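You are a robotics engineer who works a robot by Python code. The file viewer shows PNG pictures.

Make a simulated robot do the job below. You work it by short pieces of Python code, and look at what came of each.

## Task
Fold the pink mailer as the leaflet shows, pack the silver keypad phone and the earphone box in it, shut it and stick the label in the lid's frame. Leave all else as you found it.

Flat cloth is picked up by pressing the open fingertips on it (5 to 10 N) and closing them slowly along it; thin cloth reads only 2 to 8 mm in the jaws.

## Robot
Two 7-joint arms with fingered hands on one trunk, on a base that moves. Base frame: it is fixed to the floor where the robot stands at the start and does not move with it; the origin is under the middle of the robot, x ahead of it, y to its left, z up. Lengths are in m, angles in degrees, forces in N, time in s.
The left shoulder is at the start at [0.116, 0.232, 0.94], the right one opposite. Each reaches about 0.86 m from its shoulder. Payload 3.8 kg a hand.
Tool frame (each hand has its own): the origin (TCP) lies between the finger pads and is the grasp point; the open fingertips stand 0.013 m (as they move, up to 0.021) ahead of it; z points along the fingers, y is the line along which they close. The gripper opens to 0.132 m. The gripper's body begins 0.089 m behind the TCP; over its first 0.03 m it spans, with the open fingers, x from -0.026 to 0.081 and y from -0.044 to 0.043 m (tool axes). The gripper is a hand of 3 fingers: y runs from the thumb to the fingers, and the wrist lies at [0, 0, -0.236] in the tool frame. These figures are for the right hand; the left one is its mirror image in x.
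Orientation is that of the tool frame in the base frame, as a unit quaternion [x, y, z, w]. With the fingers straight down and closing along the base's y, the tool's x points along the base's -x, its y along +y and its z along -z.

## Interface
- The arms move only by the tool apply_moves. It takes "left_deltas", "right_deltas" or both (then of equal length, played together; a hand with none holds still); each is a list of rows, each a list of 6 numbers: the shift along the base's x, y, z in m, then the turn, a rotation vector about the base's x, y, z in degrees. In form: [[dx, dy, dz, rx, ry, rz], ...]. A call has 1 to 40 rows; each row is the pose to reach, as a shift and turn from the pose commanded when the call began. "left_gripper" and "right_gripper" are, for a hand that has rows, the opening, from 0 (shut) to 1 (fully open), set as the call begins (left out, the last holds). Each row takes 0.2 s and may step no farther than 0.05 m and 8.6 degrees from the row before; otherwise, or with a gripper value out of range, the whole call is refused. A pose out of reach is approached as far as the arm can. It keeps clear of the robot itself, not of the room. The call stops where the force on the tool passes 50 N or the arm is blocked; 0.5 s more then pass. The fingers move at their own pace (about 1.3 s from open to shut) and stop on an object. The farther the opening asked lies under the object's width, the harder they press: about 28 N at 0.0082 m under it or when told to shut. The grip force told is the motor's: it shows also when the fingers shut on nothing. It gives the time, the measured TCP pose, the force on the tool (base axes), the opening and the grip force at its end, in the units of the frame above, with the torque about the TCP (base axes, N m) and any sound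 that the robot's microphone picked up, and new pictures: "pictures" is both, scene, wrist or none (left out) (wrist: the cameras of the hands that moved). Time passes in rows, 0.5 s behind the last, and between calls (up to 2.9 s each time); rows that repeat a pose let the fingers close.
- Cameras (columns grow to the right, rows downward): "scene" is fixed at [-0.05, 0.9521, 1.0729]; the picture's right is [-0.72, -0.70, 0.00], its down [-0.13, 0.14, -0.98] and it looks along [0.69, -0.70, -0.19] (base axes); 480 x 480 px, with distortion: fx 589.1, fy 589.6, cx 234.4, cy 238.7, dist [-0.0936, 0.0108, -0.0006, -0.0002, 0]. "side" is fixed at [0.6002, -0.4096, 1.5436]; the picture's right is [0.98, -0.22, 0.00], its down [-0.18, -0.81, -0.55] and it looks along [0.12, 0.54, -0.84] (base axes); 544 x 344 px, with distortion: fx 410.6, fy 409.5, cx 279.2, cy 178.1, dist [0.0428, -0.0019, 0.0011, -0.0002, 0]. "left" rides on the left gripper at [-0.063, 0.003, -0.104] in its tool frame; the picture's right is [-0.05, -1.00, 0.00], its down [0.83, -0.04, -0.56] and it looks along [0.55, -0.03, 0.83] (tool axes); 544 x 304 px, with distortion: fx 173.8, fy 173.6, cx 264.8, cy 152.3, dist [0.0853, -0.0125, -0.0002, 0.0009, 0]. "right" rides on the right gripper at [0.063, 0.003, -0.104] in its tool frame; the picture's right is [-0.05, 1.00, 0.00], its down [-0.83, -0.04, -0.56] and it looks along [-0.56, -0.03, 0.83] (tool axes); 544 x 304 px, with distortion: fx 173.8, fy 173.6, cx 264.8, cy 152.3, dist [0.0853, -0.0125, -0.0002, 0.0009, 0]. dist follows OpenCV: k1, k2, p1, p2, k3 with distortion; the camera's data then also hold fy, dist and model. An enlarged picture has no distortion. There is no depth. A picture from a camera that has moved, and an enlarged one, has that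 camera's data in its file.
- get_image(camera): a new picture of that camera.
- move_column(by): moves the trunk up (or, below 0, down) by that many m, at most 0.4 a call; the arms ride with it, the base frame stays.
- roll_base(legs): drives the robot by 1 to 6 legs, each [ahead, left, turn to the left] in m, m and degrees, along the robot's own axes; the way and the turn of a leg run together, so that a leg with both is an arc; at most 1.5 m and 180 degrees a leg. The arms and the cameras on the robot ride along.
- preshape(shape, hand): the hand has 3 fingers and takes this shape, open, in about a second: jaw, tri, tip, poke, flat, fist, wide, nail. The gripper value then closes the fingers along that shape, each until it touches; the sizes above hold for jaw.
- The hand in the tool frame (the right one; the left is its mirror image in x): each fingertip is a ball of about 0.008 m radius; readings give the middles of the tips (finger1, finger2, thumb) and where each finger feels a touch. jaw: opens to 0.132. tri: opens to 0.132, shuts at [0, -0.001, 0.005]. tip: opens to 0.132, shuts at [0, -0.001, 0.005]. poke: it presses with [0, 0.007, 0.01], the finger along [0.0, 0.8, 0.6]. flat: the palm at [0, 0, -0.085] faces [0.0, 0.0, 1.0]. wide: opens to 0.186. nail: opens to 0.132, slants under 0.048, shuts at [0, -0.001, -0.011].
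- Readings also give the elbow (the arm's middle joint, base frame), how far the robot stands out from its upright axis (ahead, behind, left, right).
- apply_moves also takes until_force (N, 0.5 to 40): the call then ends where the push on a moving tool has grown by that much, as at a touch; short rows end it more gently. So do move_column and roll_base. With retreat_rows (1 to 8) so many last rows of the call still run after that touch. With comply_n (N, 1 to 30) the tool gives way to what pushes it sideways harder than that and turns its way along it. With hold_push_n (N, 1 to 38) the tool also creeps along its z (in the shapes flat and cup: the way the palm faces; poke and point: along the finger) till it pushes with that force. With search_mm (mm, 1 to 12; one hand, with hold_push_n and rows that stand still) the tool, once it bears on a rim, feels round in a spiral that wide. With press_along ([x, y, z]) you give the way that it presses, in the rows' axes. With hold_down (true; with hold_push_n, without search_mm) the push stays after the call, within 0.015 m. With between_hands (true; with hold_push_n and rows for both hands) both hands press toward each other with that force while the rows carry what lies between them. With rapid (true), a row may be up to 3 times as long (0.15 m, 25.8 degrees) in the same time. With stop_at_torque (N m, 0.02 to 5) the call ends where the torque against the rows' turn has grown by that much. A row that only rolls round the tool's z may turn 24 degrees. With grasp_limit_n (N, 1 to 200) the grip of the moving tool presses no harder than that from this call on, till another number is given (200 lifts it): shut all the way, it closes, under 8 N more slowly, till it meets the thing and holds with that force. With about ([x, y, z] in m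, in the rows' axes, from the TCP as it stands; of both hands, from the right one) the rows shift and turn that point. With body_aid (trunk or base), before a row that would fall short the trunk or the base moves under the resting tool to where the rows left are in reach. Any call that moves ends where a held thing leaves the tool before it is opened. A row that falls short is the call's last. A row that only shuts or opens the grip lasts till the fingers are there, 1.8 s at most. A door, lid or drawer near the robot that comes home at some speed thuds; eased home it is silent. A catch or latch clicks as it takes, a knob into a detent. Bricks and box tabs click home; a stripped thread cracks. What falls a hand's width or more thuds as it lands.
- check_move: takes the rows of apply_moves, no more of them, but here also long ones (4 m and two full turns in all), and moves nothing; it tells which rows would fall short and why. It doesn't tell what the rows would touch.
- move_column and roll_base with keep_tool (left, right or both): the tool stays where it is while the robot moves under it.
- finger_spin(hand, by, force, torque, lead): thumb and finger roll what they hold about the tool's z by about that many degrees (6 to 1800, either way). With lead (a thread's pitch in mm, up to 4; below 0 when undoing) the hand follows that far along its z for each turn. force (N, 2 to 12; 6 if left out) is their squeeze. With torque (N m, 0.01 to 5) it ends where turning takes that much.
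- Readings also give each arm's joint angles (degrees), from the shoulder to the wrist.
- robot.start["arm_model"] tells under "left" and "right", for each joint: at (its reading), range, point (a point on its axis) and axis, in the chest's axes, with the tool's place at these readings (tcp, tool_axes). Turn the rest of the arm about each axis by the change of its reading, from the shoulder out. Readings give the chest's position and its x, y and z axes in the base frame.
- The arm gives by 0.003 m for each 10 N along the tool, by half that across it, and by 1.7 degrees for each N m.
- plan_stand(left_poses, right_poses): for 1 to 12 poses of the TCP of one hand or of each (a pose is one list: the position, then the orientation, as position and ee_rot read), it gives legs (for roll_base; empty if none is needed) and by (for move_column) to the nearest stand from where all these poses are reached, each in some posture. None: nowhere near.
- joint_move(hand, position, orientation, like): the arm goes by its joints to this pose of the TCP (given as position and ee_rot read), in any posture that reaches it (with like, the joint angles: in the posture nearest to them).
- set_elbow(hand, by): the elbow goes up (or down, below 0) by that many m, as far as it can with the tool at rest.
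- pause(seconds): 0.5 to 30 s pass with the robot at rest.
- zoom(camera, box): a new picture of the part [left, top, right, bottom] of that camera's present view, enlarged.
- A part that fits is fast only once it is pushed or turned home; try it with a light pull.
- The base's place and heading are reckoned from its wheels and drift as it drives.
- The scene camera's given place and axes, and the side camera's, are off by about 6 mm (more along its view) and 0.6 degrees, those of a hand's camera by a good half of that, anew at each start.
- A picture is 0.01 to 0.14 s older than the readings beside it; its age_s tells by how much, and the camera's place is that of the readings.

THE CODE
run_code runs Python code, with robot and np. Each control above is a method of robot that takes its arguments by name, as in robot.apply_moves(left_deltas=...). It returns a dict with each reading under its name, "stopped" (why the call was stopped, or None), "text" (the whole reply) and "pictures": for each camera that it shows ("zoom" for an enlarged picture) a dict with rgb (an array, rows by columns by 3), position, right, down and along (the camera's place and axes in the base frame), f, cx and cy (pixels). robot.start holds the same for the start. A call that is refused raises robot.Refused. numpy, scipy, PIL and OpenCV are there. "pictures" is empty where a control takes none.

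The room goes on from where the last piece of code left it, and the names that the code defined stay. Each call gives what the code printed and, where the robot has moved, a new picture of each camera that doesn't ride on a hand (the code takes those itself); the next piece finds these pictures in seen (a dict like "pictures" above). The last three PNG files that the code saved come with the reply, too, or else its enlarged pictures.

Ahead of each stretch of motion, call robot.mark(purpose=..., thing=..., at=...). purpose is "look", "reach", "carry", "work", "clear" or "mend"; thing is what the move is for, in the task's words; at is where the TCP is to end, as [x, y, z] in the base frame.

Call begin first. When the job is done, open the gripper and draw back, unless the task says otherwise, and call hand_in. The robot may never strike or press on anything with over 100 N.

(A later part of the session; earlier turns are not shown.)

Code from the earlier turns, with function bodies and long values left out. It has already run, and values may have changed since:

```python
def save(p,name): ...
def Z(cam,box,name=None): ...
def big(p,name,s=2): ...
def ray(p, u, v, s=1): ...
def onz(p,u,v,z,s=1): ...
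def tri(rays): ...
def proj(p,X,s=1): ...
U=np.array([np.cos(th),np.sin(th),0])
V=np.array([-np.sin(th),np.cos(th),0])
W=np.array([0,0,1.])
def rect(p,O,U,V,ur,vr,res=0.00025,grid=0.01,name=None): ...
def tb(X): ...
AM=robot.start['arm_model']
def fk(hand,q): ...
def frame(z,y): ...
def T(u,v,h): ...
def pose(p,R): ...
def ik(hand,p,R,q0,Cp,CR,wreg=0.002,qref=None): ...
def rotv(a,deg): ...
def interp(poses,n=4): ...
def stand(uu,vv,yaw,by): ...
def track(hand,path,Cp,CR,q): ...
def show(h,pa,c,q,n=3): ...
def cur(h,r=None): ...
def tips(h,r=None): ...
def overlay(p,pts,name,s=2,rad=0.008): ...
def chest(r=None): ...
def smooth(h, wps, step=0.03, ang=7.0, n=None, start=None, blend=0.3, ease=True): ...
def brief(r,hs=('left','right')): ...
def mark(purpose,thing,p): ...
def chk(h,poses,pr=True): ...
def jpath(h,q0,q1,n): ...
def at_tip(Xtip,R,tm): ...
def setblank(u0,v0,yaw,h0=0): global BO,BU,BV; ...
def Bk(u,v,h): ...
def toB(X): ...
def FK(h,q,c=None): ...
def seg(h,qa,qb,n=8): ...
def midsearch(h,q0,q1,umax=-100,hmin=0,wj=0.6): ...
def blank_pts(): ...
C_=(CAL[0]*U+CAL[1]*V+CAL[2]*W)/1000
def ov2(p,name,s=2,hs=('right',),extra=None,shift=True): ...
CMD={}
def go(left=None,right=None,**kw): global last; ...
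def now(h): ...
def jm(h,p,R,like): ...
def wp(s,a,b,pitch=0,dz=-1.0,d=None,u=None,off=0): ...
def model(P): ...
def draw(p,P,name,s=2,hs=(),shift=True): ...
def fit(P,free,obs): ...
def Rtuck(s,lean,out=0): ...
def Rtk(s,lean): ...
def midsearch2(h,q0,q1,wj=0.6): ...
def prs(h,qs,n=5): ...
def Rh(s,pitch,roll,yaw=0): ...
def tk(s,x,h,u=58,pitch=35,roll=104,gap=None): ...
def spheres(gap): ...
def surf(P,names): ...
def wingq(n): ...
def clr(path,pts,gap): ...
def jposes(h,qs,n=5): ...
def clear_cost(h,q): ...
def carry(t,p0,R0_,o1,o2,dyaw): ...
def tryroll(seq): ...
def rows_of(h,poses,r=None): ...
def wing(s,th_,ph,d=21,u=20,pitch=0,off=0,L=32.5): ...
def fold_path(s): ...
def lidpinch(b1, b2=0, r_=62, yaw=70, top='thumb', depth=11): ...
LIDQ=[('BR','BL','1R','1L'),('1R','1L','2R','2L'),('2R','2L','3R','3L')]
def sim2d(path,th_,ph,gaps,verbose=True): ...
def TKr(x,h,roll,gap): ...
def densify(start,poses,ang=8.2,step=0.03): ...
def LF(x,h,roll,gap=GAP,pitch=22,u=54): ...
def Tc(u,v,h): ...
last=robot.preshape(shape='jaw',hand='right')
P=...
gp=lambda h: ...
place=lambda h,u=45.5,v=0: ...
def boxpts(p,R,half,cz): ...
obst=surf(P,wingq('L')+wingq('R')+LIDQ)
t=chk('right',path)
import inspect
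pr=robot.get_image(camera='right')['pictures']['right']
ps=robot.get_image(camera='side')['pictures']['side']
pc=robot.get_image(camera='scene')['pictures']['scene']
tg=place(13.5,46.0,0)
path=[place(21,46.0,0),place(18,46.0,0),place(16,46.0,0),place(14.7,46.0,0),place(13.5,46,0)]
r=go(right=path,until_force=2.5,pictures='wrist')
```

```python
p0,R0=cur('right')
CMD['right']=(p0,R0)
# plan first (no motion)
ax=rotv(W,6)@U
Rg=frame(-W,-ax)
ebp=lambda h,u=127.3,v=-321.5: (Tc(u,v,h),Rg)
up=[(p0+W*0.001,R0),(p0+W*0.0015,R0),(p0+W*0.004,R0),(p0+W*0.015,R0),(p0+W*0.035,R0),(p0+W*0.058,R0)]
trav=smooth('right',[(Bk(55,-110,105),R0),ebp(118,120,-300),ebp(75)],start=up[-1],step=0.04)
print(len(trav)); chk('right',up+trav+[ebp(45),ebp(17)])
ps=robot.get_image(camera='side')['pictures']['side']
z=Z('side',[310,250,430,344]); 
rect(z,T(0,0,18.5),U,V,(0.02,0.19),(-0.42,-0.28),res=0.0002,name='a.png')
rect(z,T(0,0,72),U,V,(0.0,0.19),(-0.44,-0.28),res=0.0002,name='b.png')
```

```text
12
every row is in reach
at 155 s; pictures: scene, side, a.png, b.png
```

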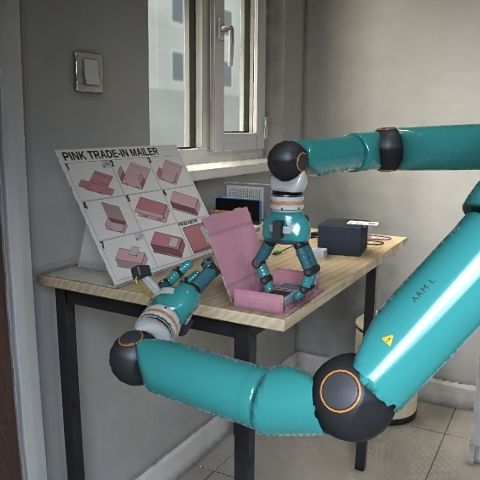

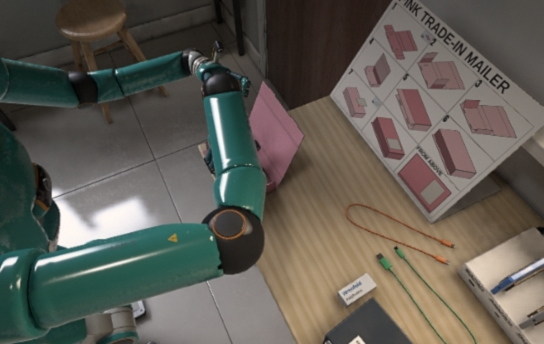

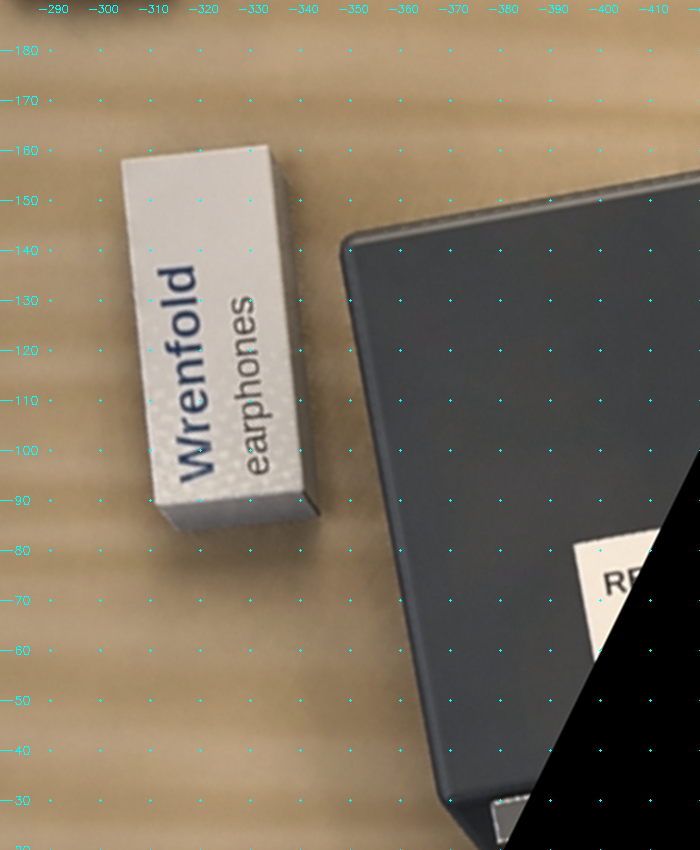

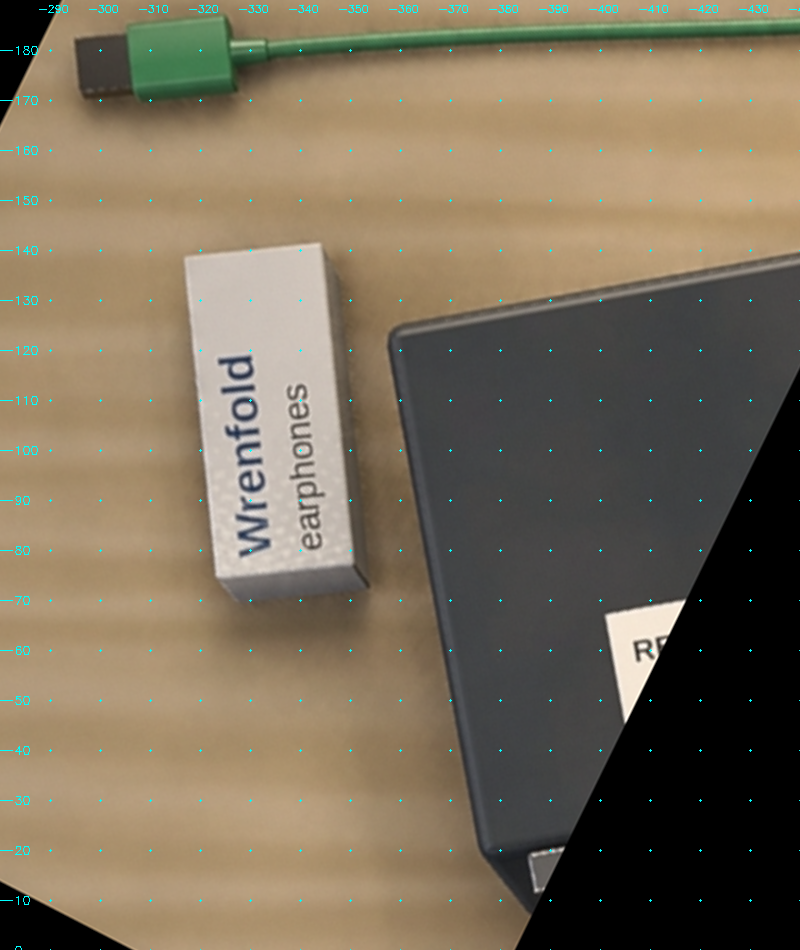

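```python
mark('clear','silver keypad phone',up[-1][0])
r=go(right=up,right_gripper=0.43,pictures='wrist')
big(r['pictures']['right'],'r0.png')
ebp=lambda h,u=126.5,v=-322: (Tc(u,v,h),Rg)
trav=smooth('right',[(Bk(55,-110,105),R0),ebp(112,118,-300),ebp(62)],start=up[-1],step=0.04)
mark('reach','earphone box',ebp(17.5)[0])
r=go(right=trav,right_gripper=0.67,pictures='wrist')
pr=r['pictures']['right']; big(pr,'r.png')
rect(pr,T(0,0,20),U,V,(0.05,0.20),(-0.38,-0.27),res=0.0002,name='a.png')
print([tb(x) for x in tips('right')])
```

```text
t 156.9 stopped: None
left uvh [102.7 203.4  83.6] F(uvw) [-0.4  0.6  0.1] tq [0.02, -0.01, 0.04] w 0.0184 g 0.1 q [52.2, 33.7, -0.7, 67.4, 138.5, -75.2, 26.9]
right uvh [21.5 41.1 73.4] F(uvw) [ 0.9  0.2 -0.8] tq [0.03, -0.02, 0.04] w 0.0562 g 0.0 q [115.0, 40.3, -71.7, 91.8, 90.8, -92.4, -105.2]
  > right joints allow a turn about the tool's z of: [280.0, -60.0]
t 159.8 stopped: None
left uvh [102.6 203.4  83.8] F(uvw) [ 0.3  1.2 -0.3] tq [-0.02, 0.0, 0.03] w 0.0184 g 0.2 q [52.2, 33.7, -0.6, 67.7, 138.4, -75.1, 27.1]
right uvh [ 125.2 -324.6   60.6] F(uvw) [ 0.4 -0.6  0.4] tq [-0.02, 0.01, -0.05] w 0.0862 g 0.0 q [103.2, 73.4, -69.5, 72.0, 93.5, -88.9, -163.0]
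  > right joints allow a turn about the tool's z of: [330.0, 0.0]
[array([  74.8867, -341.7986,   55.5593]), array([  72.4206, -317.9258,   55.3202]), array([ 177.6481, -318.1741,   57.2596])]
at 160 s; pictures: scene, side, r0.png, r.png, a.png
```

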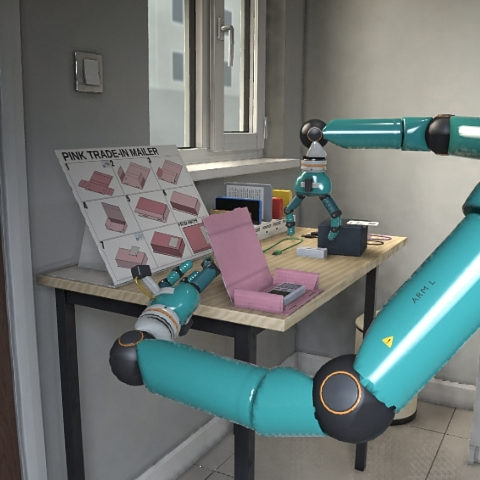

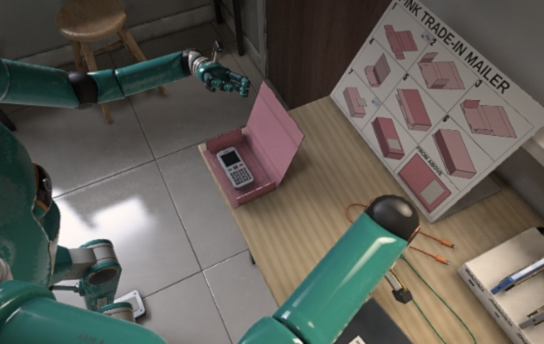

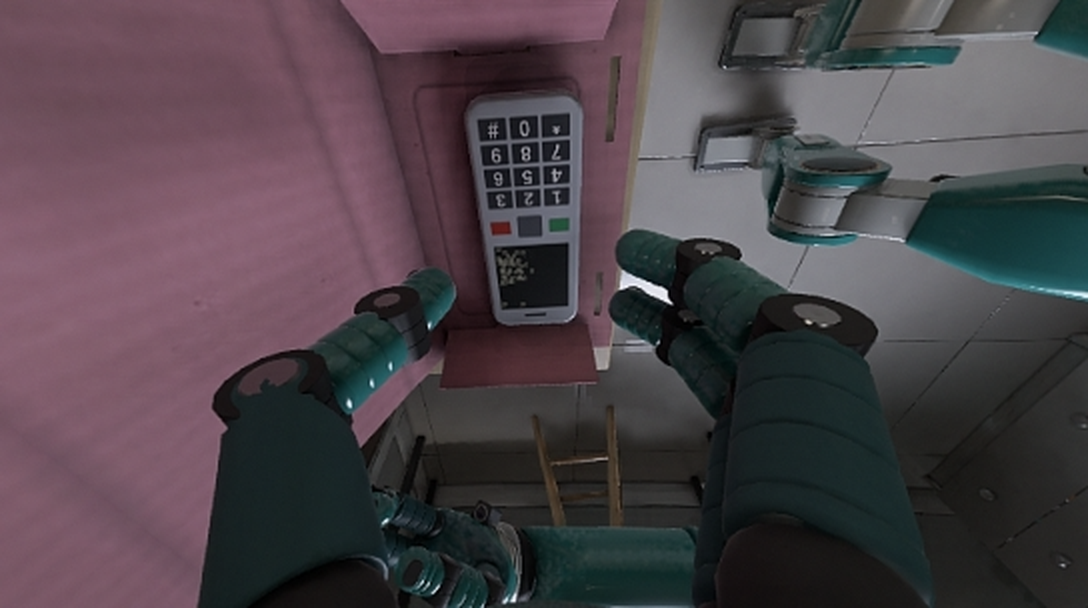

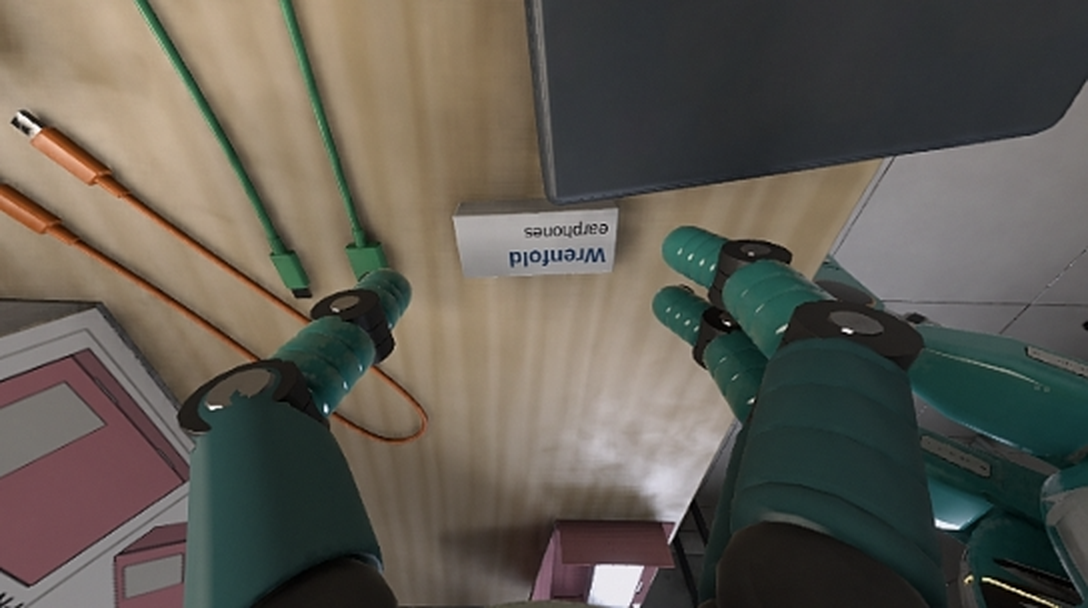

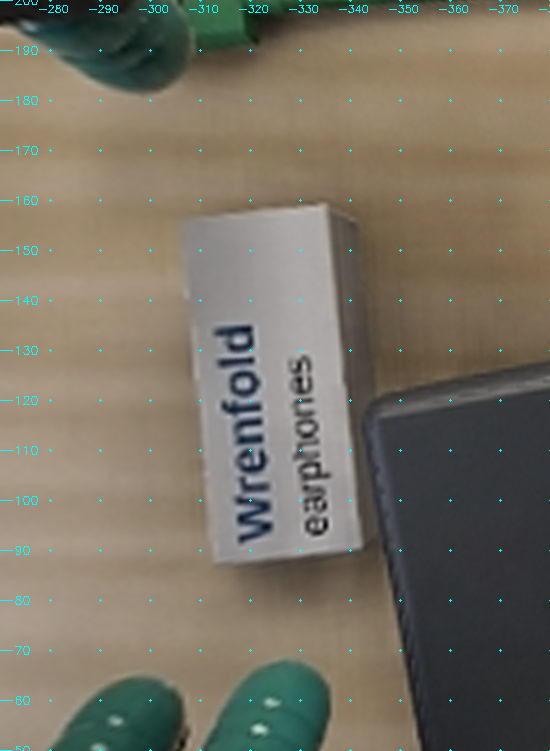

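```python
z=Z('side',[185,70,325,215]); draw(z,P,'a.png',s=2)
rect(z,Bk(0,0,14.5)-C_,BU,BV,(-0.01,0.13),(-0.11,0.11),res=0.00025,name='b.png')
z2=Z('scene',[195,195,335,335]); draw(z2,P,'c.png',s=2)
```

```text
at 160 s; pictures: a.png, b.png, c.png
```

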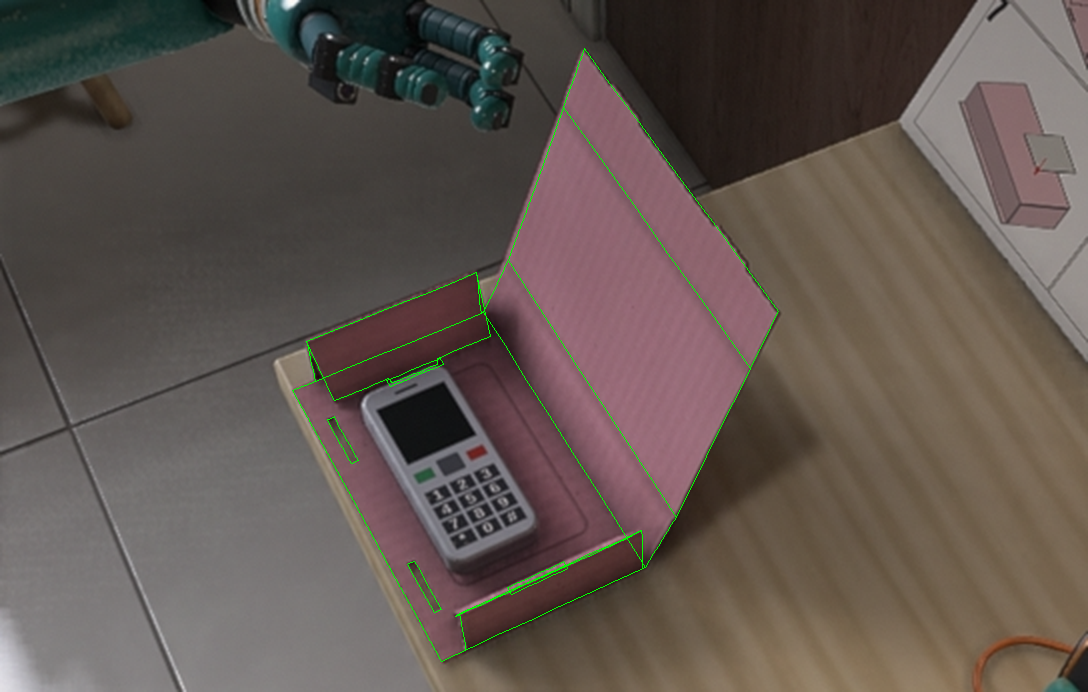

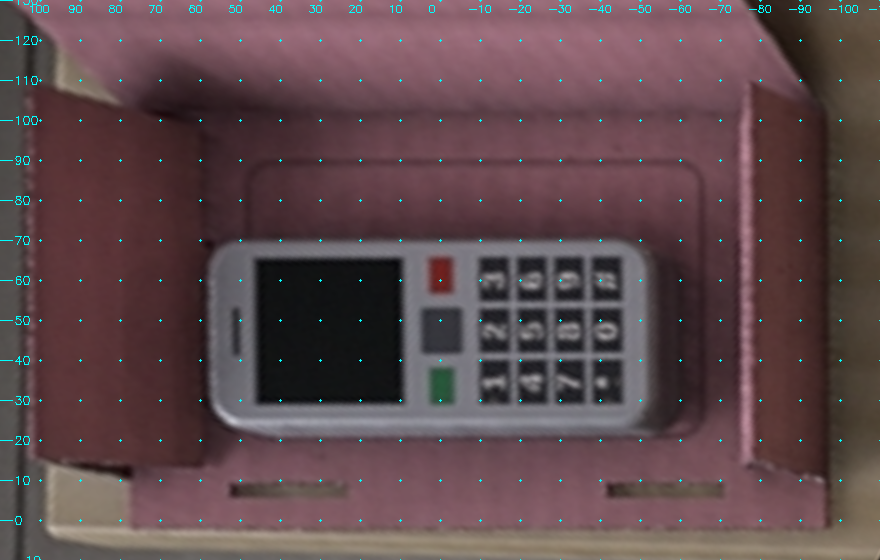

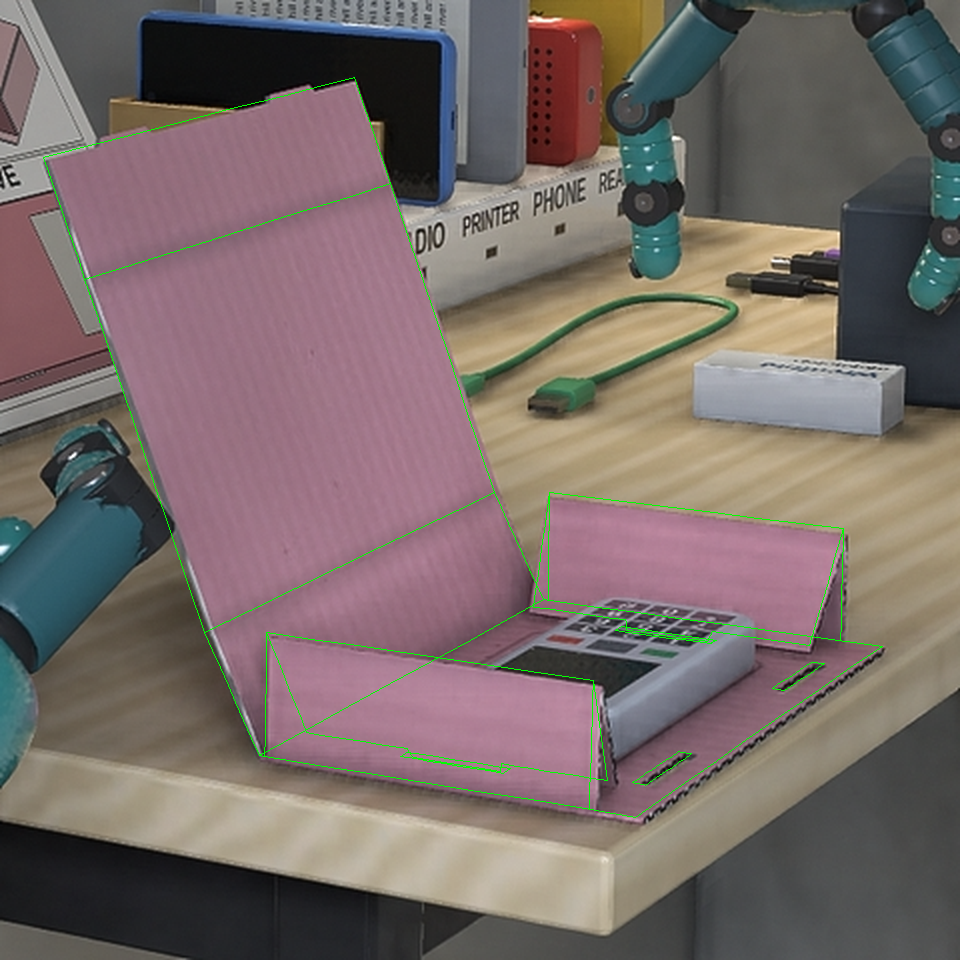

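```python
tg=ebp(20.5,125.2,-321.6)
mark('reach','earphone box',tg[0])
path=smooth('right',[tg],start=now('right'),step=0.014)
r=go(right=path)
print([tb(x) for x in tips('right')])
r=go(right=[tg]*3,right_gripper=0.40,grasp_limit_n=9,pictures='wrist')
print([tb(x) for x in tips('right')])
pr=r['pictures']['right']; big(pr,'r.png')
rect(pr,T(0,0,20),U,V,(0.05,0.20),(-0.38,-0.27),res=0.0002,name='a.png')
```

```text
t 161.1 stopped: None
left uvh [102.8 203.4  83.7] F(uvw) [1.  0.5 0. ] tq [0.04, 0.01, 0.05] w 0.0184 g 0.1 q [52.2, 33.7, -0.6, 67.7, 138.4, -75.1, 27.1]
right uvh [ 122.9 -323.9   20.3] F(uvw) [-0.6 -0.2  0.1] tq [0.01, -0.01, 0.02] w 0.0862 g 0.1 q [98.9, 72.5, -69.7, 72.8, 92.2, -84.6, -162.5]
  > right joints allow a turn about the tool's z of: [330.0, -10.0]
[array([  72.5844, -341.0468,   15.3983]), array([  70.1176, -317.174 ,   15.1704]), array([ 175.3501, -317.4229,   16.8128])]
t 162.7 stopped: None
left uvh [102.7 203.4  83.7] F(uvw) [0.6 0.4 0.5] tq [-0.02, -0.01, 0.03] w 0.0184 g 0.1 q [52.2, 33.7, -0.6, 67.7, 138.4, -75.1, 27.1]
right uvh [ 123.  -323.8   20.6] F(uvw) [ 1.  -1.1  0.4] tq [-0.05, -0.03, 0.02] w 0.0645 g 9.4 q [98.9, 72.5, -69.7, 72.8, 92.2, -84.6, -162.5]
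  > left_mean force: [0.17, 0.08, -0.1]
  > right_mean force: [0.0, -0.15, -0.2]
  > right_touch: [[0.0109, 0.0317, 0.0057], [-0.0127, 0.0313, 0.0049], [0.0007, -0.0381, 0.0043]]
  > right joints allow a turn about the tool's z of: [330.0, -10.0]
[array([  86.4497, -340.4697,   15.3768]), array([  83.6203, -316.0315,   15.7364]), array([ 167.0078, -318.9324,   16.2509])]
at 163 s; pictures: scene, side, r.png, a.png
```

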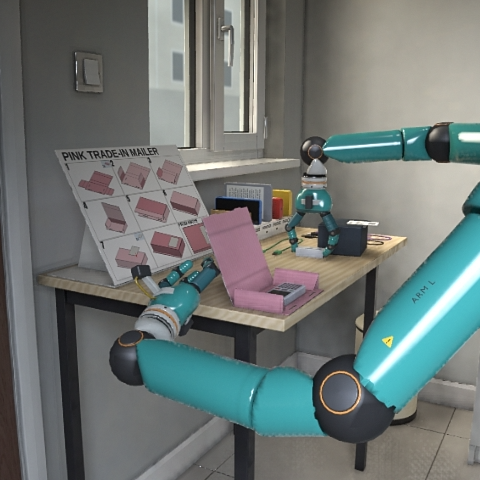

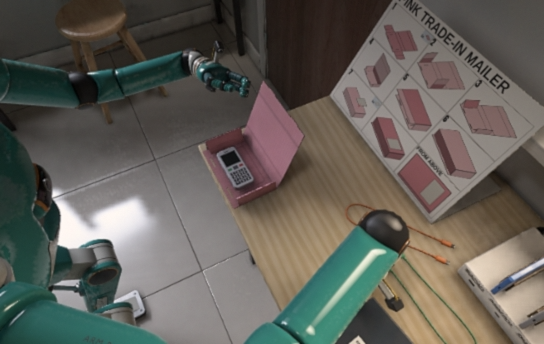

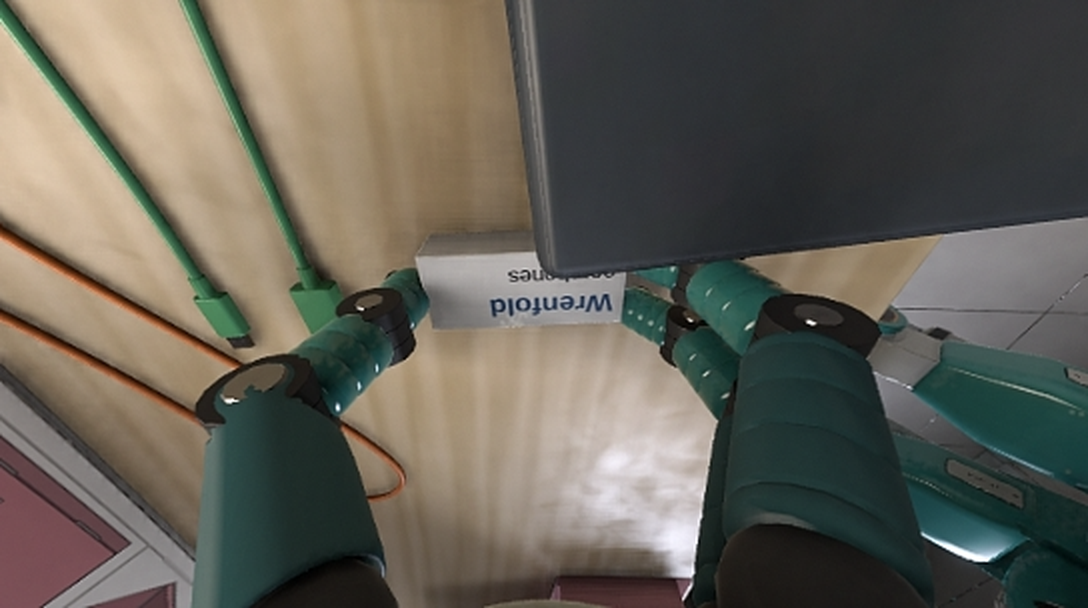

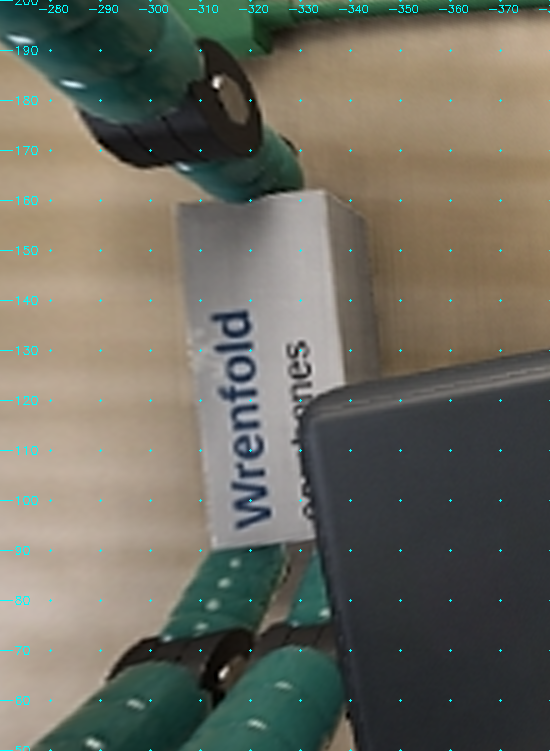

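```python
Rb=frame(-W,BV)
plc=lambda h,u=86.5,v=15: (Bk(u,v,h),Rb)
s0=now('right')
Rm1=rotv(W,-12)@Rg; Rm2=rotv(W,-70)@Rg
path=smooth('right',[(s0[0]+W*0.03+V*0.006,Rg),(Tc(108,-265,82),Rm1),(Bk(68,-110,85),Rm2),(Bk(76,5,78),Rb),plc(42)],start=s0,step=0.035,ang=7.5)
print(len(path)); t=chk('right',path+[plc(20)])
for p,R in path: print(toB(p).round(0),end=' ')
if 'every' in t:
    mark('carry','earphone box',plc(20)[0])
    r=go(right=path,pictures='wrist')
    pr=r['pictures']['right']; draw(pr,P,'r.png',shift=False)
    print(toB(cur('right')[0]),[toB(x) for x in tips('right')])
    z2=Z('scene',[195,195,335,335]); draw(z2,P,'c.png',s=2,hs=['right'])
```

```text
17
every row is in reach
[ 131. -363.   35.] [ 126. -344.   58.] [ 118. -317.   75.] [ 112. -291.   80.] [ 106. -267.   81.] [ 100. -243.   82.] [  94. -219.   82.] [  88. -194.   83.] [  83. -170.   83.] [  77. -146.   84.] [  71. -121.   85.] [ 69. -93.  84.] [ 71. -60.  82.] [ 74. -27.  80.] [77.  5. 75.] [83. 12. 53.] [87. 15. 42.] t 166.5 stopped: None
left uvh [102.7 203.3  83.8] F(uvw) [-0.4  0.7  0.5] tq [-0.01, 0.0, 0.02] w 0.0184 g 0.0 q [52.2, 33.6, -0.6, 67.5, 138.4, -75.3, 27.0]
right uvh [63.5 56.5 42.2] F(uvw) [ 0.3  0.  -0.8] tq [0.0, 0.03, 0.03] w 0.0644 g 8.9 q [114.5, 34.4, -74.3, 78.1, 89.2, -89.2, -23.4]
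  > right_touch: [[0.0123, 0.0318, 0.0046], [-0.0115, 0.0315, 0.0051], [-0.0003, -0.0383, 0.0042]]
  > right joints allow a turn about the tool's z of: [190.0, -140.0]
[87.4916 15.279  40.2   ] [array([74.7164, 53.3827, 35.2155]), array([99.3173, 53.6184, 35.5324]), array([ 87.6435, -29.0005,  35.5997])]
at 166 s; pictures: scene, side, r.png, c.png
```

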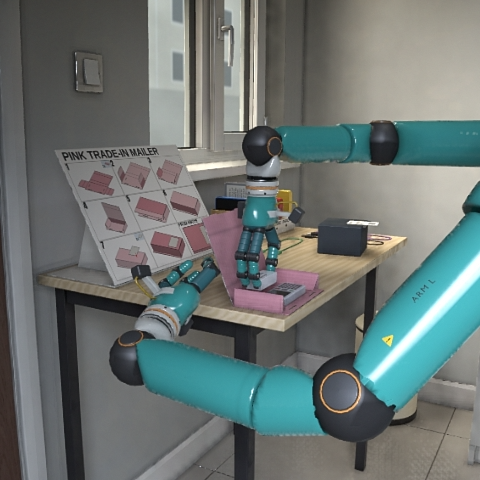

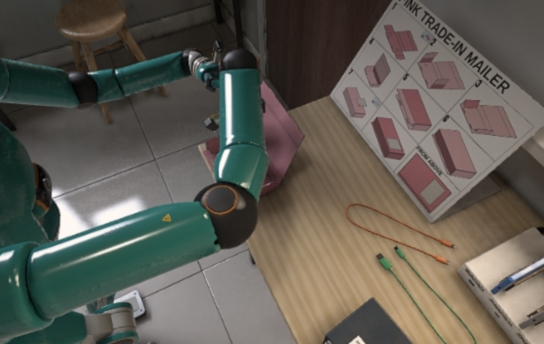

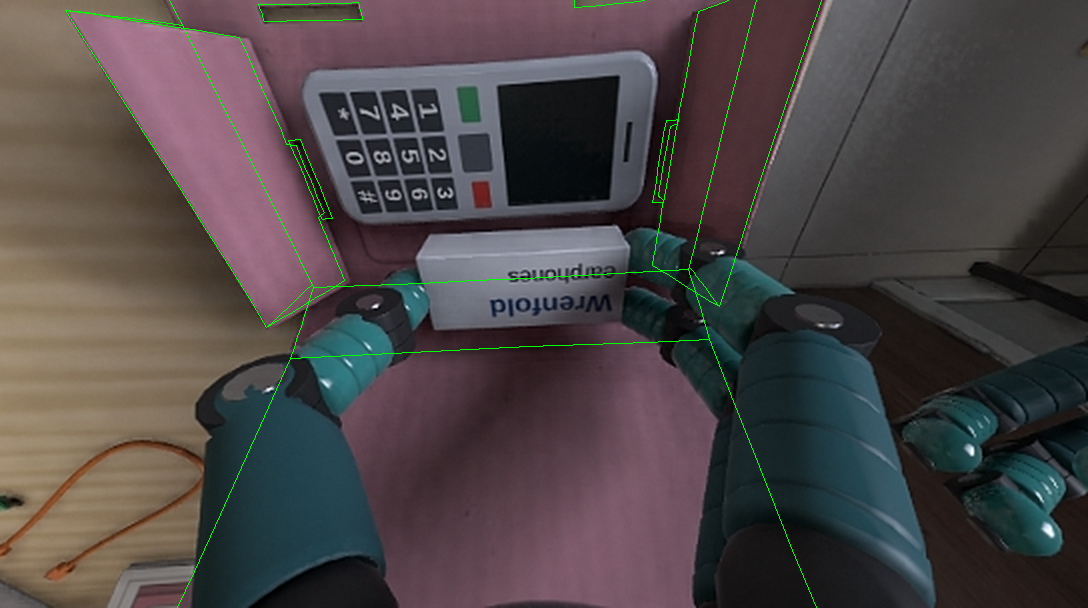

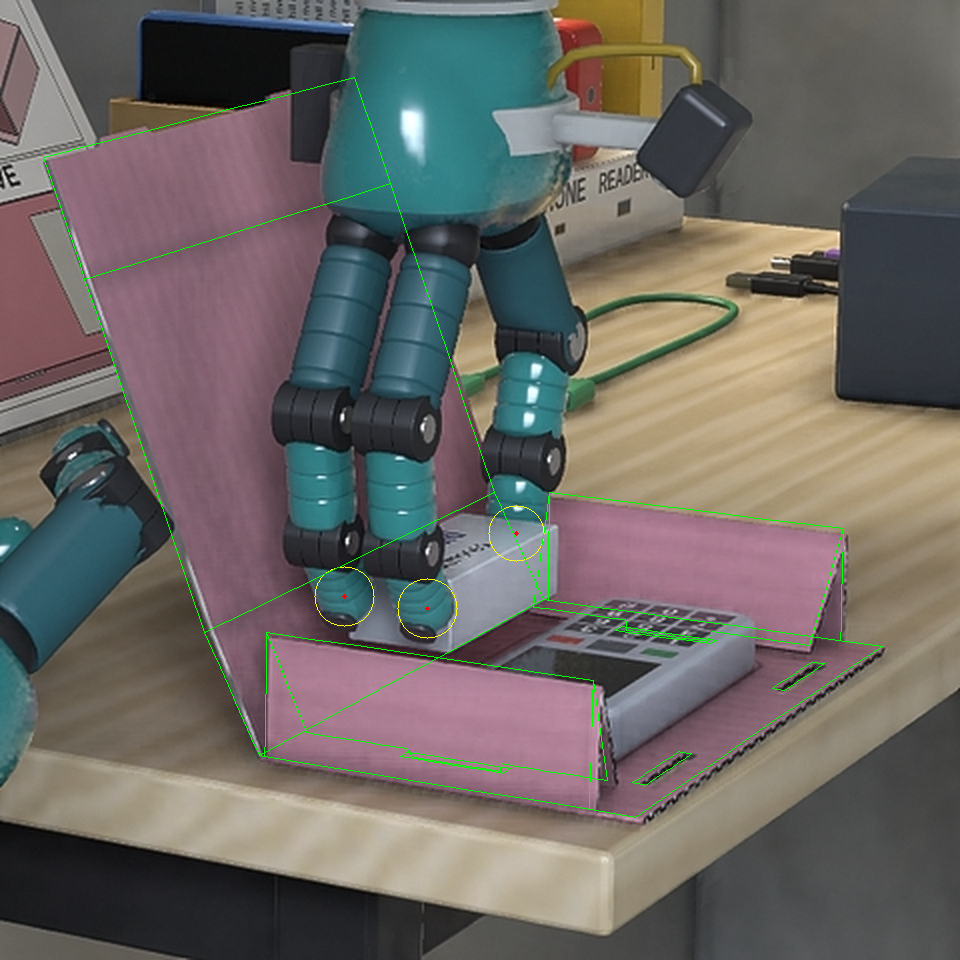

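```python
rect(pr,Bk(0,0,39.0),BU,BV,(0.05,0.12),(-0.06,0.09),res=0.0002,name='a.png')
rect(pr,Bk(0,0,14.5),BU,BV,(0.0,0.12),(-0.08,0.09),res=0.0002,name='b.png')
rect(pr,Bk(0,0,0),BU,BV,(0.0,0.12),(-0.08,0.09),res=0.0002,name='c.png')
```

```text
at 166 s; pictures: a.png, b.png, c.png
```

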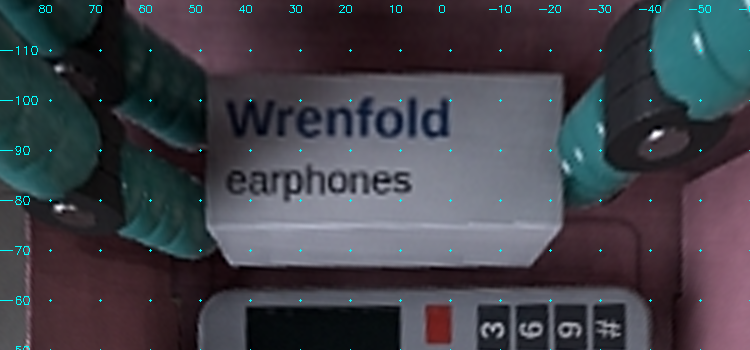

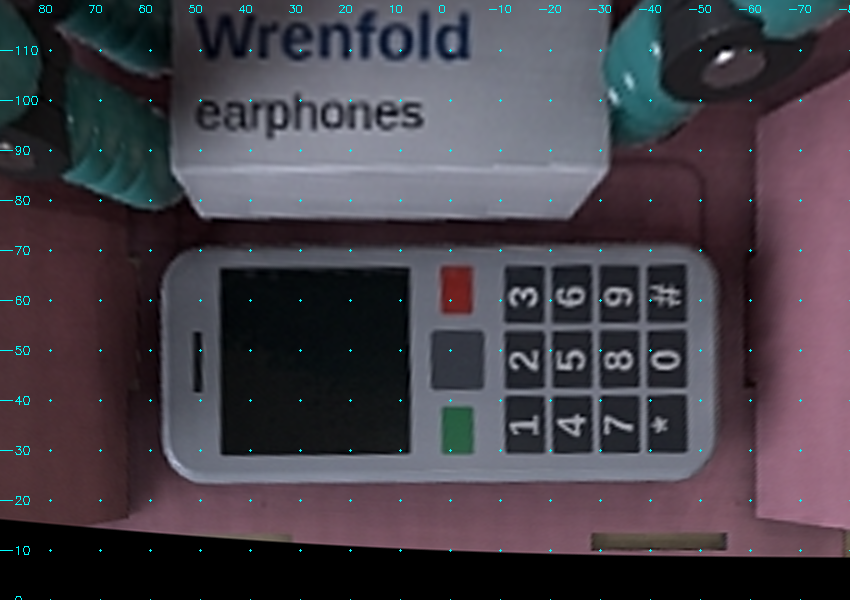

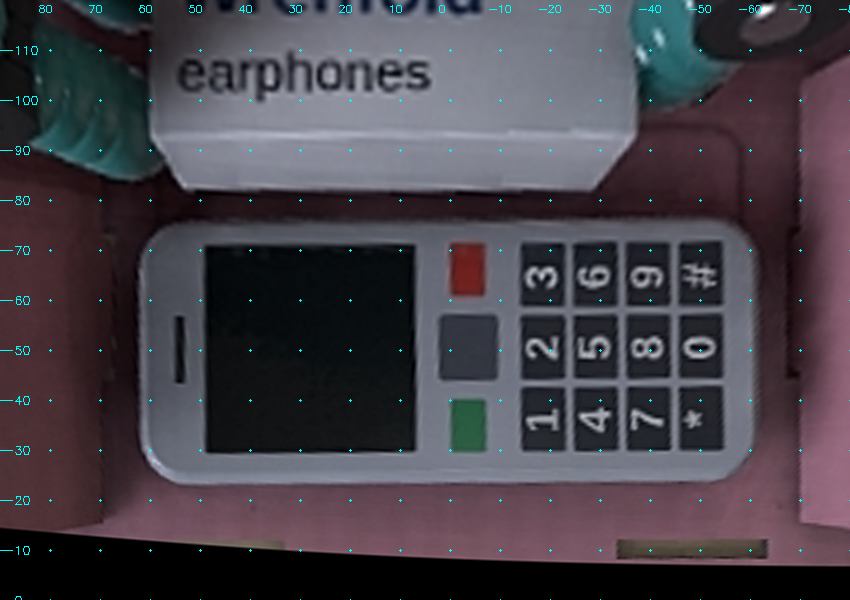

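```python
mark('carry','earphone box',plc(20,85.2,21)[0])
r=go(right=[plc(36,85.2,20),plc(30,85.2,21),plc(25,85.2,21),plc(22.5,85.2,21),plc(20.5,85.2,21),plc(19.5,85.2,21)],until_force=1.8,pictures='wrist')
pr=r['pictures']['right']; big(pr,'r.png')
print(toB(cur('right')[0]),[toB(x) for x in tips('right')])
z2=Z('scene',[215,235,315,335]); draw(z2,P,'c.png',s=2,hs=['right'])
```

```text
t 168.5 stopped: stopped in row 6 (right hand): the force on the tool changed by as much as was asked; the commanded pose now lies on the row's line, as far along as the tool got
left uvh [102.7 203.4  83.7] F(uvw) [-0.2 -0.6 -0.1] tq [-0.01, -0.02, 0.03] w 0.0184 g 0.1 q [52.2, 33.6, -0.6, 67.4, 138.4, -75.3, 27.0]
right uvh [62.2 61.4 21.5] F(uvw) [ 0.5 -0.6 -0.8] tq [-0.02, 0.0, 0.0] w 0.0644 g 9.0 q [112.8, 33.2, -75.1, 77.7, 87.4, -87.6, -23.1]
  > right_touch: [[0.0118, 0.0324, 0.0045], [-0.0118, 0.032, 0.0054], [-0.0006, -0.0385, 0.0043]]
  > right joints allow a turn about the tool's z of: [190.0, -140.0]
  > stopped in row 6 (right hand): the force on the tool changed by as much as was asked; the commanded pose now lies on the row's line, as far along as the tool got
[86.4062 20.2622 19.5   ] [array([73.5655, 58.3391, 14.4797]), array([98.1652, 58.6236, 14.8455]), array([ 86.6547, -24.0182,  14.9121])]
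at 168 s; pictures: scene, side, r.png, c.png
```

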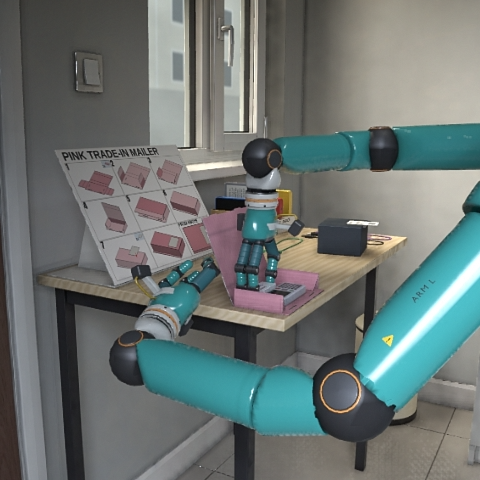

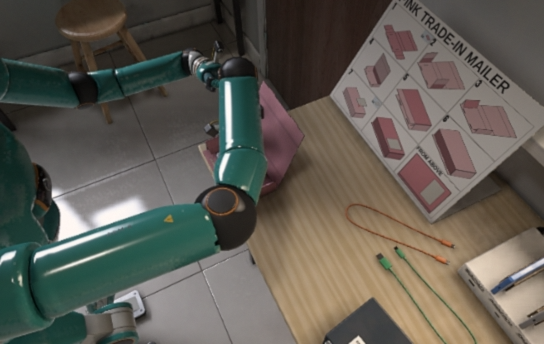

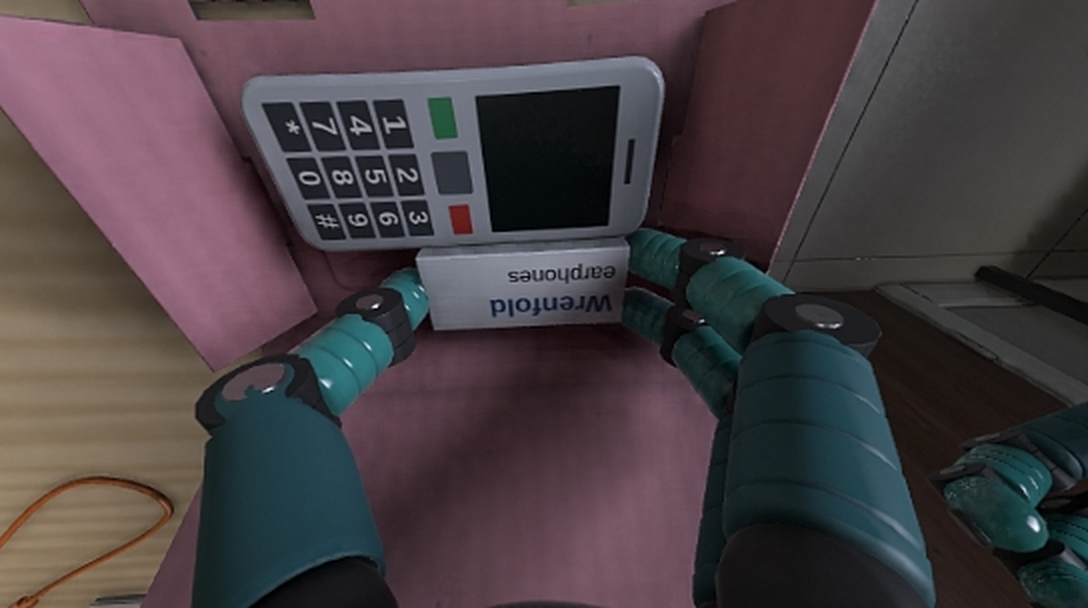

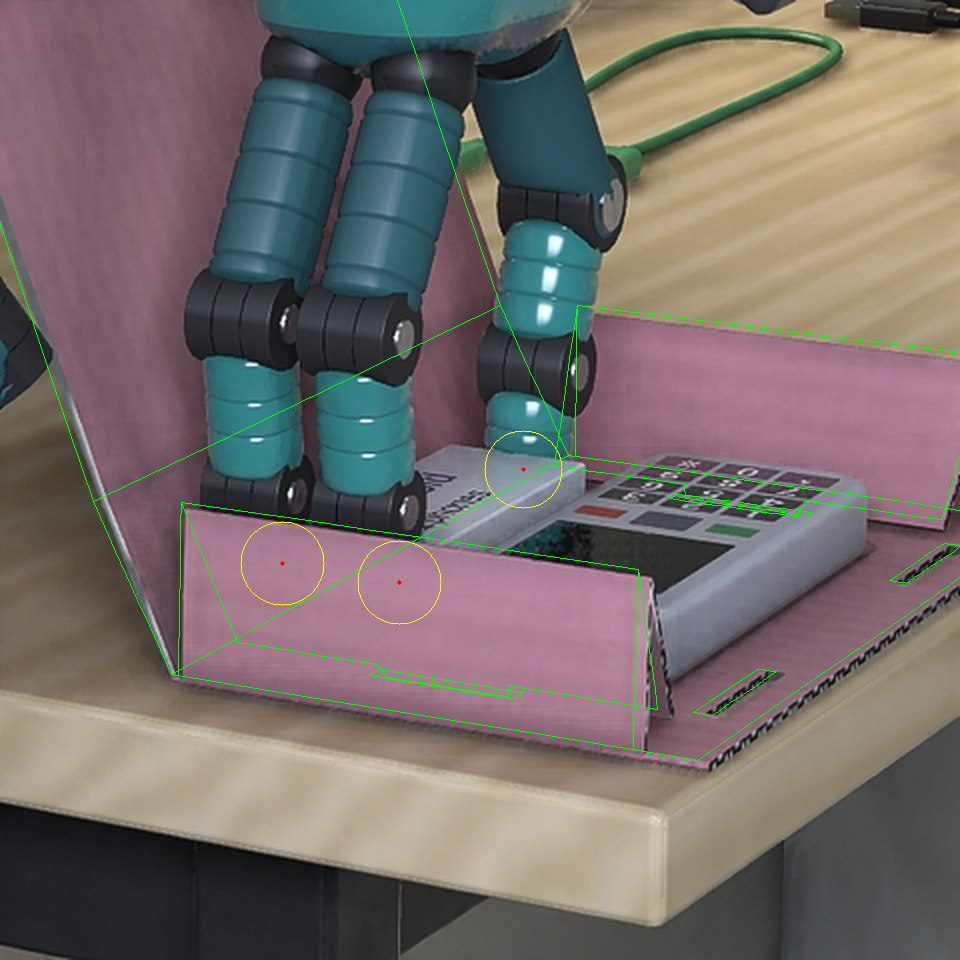

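```python
def lidfr(b1,b2):
    a=np.radians(b1); H2=Bk(106+35*np.cos(a),0,35*np.sin(a)); c=np.radians(b1+b2)
    d=BU*np.cos(c)+W*np.sin(c); n=BU*np.sin(c)-W*np.cos(c)   # n = outer normal
    return H2,d,n
def lp(b1,b2,r_=78,gam=15,depth=11,tilt=0,off=0):
    H2,d,n=lidfr(b1,b2)
    z=-BV*np.cos(np.radians(gam))-d*np.sin(np.radians(gam))
    z=z*np.cos(np.radians(tilt))-n*np.sin(np.radians(tilt))
    R=frame(z,n)
    return H2+d*r_/1000+BV*(88-depth)/1000+n*(0.0008+off/1000)-z*0.0045,R
pL,RL=now('left'); print(toB(pL),[ (RL[:,i]@BU,RL[:,i]@BV,RL[2,i]) for i in range(3)])
sw=[(62,7),(69,14),(76,21),(83,28),(88,36),(89,46),(89,56),(89,66)]
for gam in (0,10,20):
  for tilt in (0,12):
    pre=lp(62,7,gam=gam,depth=-25,tilt=tilt)
    path=[pre]+[lp(a,b,gam=gam,tilt=tilt) for a,b in sw]
    print(gam,tilt,end=': '); chk('left',path)
    q=np.array(last['left_joints']) if 'left_joints' in last else None
print([k for k in last.keys()])
print(robot.start['arm_model']['left'].keys() if isinstance(robot.start['arm_model']['left'],dict) else '')
```

```text
[131.4452 162.4937  82.1041] [(np.float64(-0.4494365299404028), np.float64(-0.3500434998685133), np.float64(-0.8218736847928225)), (np.float64(0.8744822327060278), np.float64(0.015506669471000826), np.float64(-0.48480962024633734)), (np.float64(0.18244897981794866), np.float64(-0.9366050882851958), np.float64(0.29913755759127025))]
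0 0: every row is in reach
0 12: every row is in reach
10 0: every row is in reach
10 12: every row is in reach
20 0: every row is in reach
20 12: every row is in reach
['stopped', 'text', 't', 'left_position', 'left_ee_rot', 'left_wrist_force', 'left_torque', 'left_grip_width', 'left_grasp_force', 'left_shape', 'left_fingertips', 'left_joint angles', 'left_elbow', 'right_position', 'right_ee_rot', 'right_wrist_force', 'right_torque', 'right_grip_width', 'right_grasp_force', 'right_shape', 'right_fingertips', 'right_touch', 'right_joint angles', 'right_elbow', "right joints allow a turn about the tool's z of", 'trunk travel left (down, up)', 'robot x, y, heading', 'stands out', 'chest position', 'chest axes', 'stopped in row 6 (right hand)', 'pictures']
dict_keys(['at', 'range', 'point', 'axis', 'slides', 'tcp', 'tool_axes'])
at 168 s; pictures: scene, side
```

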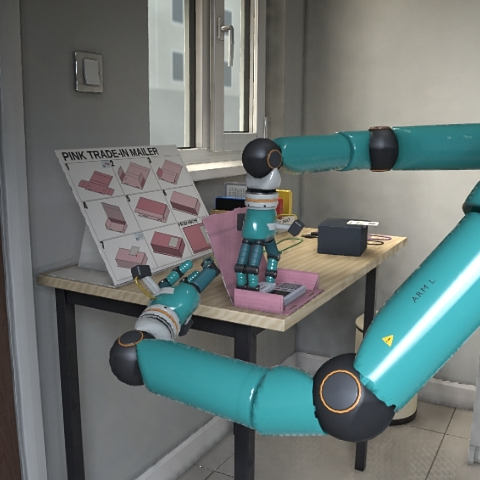

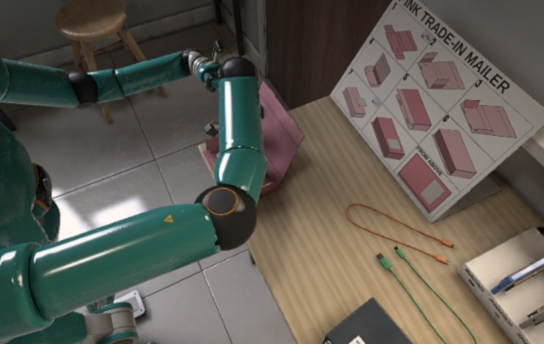

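```python
def lpush(b1,b2,r_=76,gam=12,depth=13,tilt=38,op=24.4,off=0):
    # two fingers on the lid's outside; hand tilted about the lid's direction d so the thumb clears the edge
    H2,d,n=lidfr(b1,b2)
    z=-BV*np.cos(np.radians(gam))-d*np.sin(np.radians(gam)); R=frame(z,n)
    ax=R[:,0]
    Rt=rotv(d,tilt)
    if (Rt@z)@n>0: Rt=rotv(d,-tilt)
    R=Rt@R
    F=H2+d*r_/1000+BV*(88-depth)/1000+n*(0.0016+0.008+off/1000)
    return F-R@np.array([0,(op/2+7.8)/1000,0.005]),R
Cp,CR=chest()
def qtrace(h,path):
    q=np.array(last[h+'_joint angles'],float)
    for p,R in path:
        q,e1,e2=ik(h,p,R,q,Cp,CR); print(toB(p).round(0),q.round(0),round(e1,1),round(e2,1))
print(AM['left']['range'])
for gam in (5,15,25):
    path=[lp(62,7,gam=gam,depth=-25)]+[lp(a,b,gam=gam) for a,b in sw[:-1]]+[lpush(89,58,gam=gam,tilt=20),lpush(89,64,gam=gam),lpush(90,78,gam=gam),lpush(90,90,gam=gam)]
    print(gam); chk('left',path); qtrace('left',path)
```

```text
[[-66.0, 170.0], [-23.0, 147.0], [-147.0, 147.0], [2.0, 144.0], [-164.0, 164.0], [-115.0, 115.0], [-172.0, 172.0]]
5
every row is in reach
[151. 117. 104.] [ 68.  37.  -4.  64. 117. -84.  34.] 0.0 0.0
[151.  81. 104.] [ 69.  33.  -4.  66. 114. -82.  36.] 0.0 0.0
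[129.  81. 110.] [ 64.  34.  -3.  76. 113. -79.  27.] 0.0 0.0
[106.  81. 112.] [ 59.  34.  -2.  84. 112. -76.  17.] 0.0 0.0
[ 83.  81. 108.] [ 54.  34.  -1.  91. 111. -73.   5.] 0.0 0.0
[ 64.  81. 100.] [ 50.  33.  -0.  96. 110. -71.  -8.] 0.0 0.0
[52. 81. 91.] [ 47.  33.   0.  99. 110. -70. -19.] 0.0 0.0
[43. 81. 81.] [ 44.  32.   0. 100. 109. -70. -30.] 0.0 0.0
[38. 87. 70.] [ 55.  46. -13.  96. 112. -75. -30.] 0.0 0.0
[37. 91. 67.] [ 70.  56. -30.  96. 113. -76. -31.] 0.0 0.0
[31. 91. 48.] [ 63.  60. -29. 106. 104. -66. -37.] 0.0 0.0
[30. 91. 32.] [ 58.  61. -27. 112.  95. -58. -42.] 0.0 0.0
15
every row is in reach
[152. 117. 105.] [ 73.  42. -13.  63. 118. -86.  36.] 0.0 0.0
[152.  81. 105.] [ 74.  39. -13.  64. 115. -83.  38.] 0.0 0.0
[129.  81. 111.] [ 68.  40. -11.  78. 112. -77.  32.] 0.0 0.0
[106.  81. 113.] [ 61.  41.  -8.  89. 109. -72.  24.] 0.0 0.0
[ 83.  81. 109.] [ 55.  41.  -6.  98. 105. -68.  14.] 0.0 0.0
[ 64.  81. 101.] [ 49.  40.  -4. 105. 102. -64.   3.] 0.0 0.0
[51. 81. 92.] [ 44.  38.  -3. 108. 100. -62.  -8.] 0.0 0.0
[42. 81. 81.] [ 41.  35.  -2. 110. 100. -60. -20.] 0.0 0.0
[38. 86. 71.] [ 52.  49. -13. 107. 103. -66. -20.] 0.0 0.0
[36. 91. 67.] [ 67.  60. -29. 106. 104. -68. -22.] 0.0 0.0
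[30. 91. 48.] [ 60.  63. -29. 116.  92. -57. -26.] 0.0 0.0
[29. 91. 32.] [ 53.  63. -27. 121.  81. -49. -29.] 0.0 0.0
25
every row is in reach
[152. 117. 105.] [ 80.  46. -23.  61. 118. -87.  37.] 0.0 0.0
[152.  81. 105.] [ 81.  43. -24.  62. 116. -85.  40.] 0.0 0.0
[129.  81. 112.] [ 74.  47. -20.  79. 111. -77.  36.] 0.0 0.0
[106.  81. 113.] [ 66.  49. -16.  93. 106. -69.  32.] 0.0 0.0
[ 82.  81. 110.] [ 58.  50. -13. 105. 100. -62.  25.] 0.0 0.0
[ 63.  81. 102.] [ 51.  49. -10. 113.  94. -56.  17.] 0.0 0.0
[51. 81. 92.] [ 44.  47.  -9. 117.  90. -52.   7.] 0.0 0.0
[42. 81. 81.] [ 39.  43.  -7. 119.  87. -49.  -5.] 0.0 0.0
[37. 86. 71.] [ 51.  55. -16. 116.  92. -57.  -8.] 0.0 0.0
[35. 91. 67.] [ 66.  65. -31. 116.  92. -61. -10.] 0.0 0.0
[29. 91. 48.] [ 57.  66. -30. 125.  75. -51. -11.] 0.0 0.0
[28. 91. 32.] [ 48.  61. -26. 129.  60. -47. -15.] 0.0 0.0
at 168 s; pictures: scene, side
```

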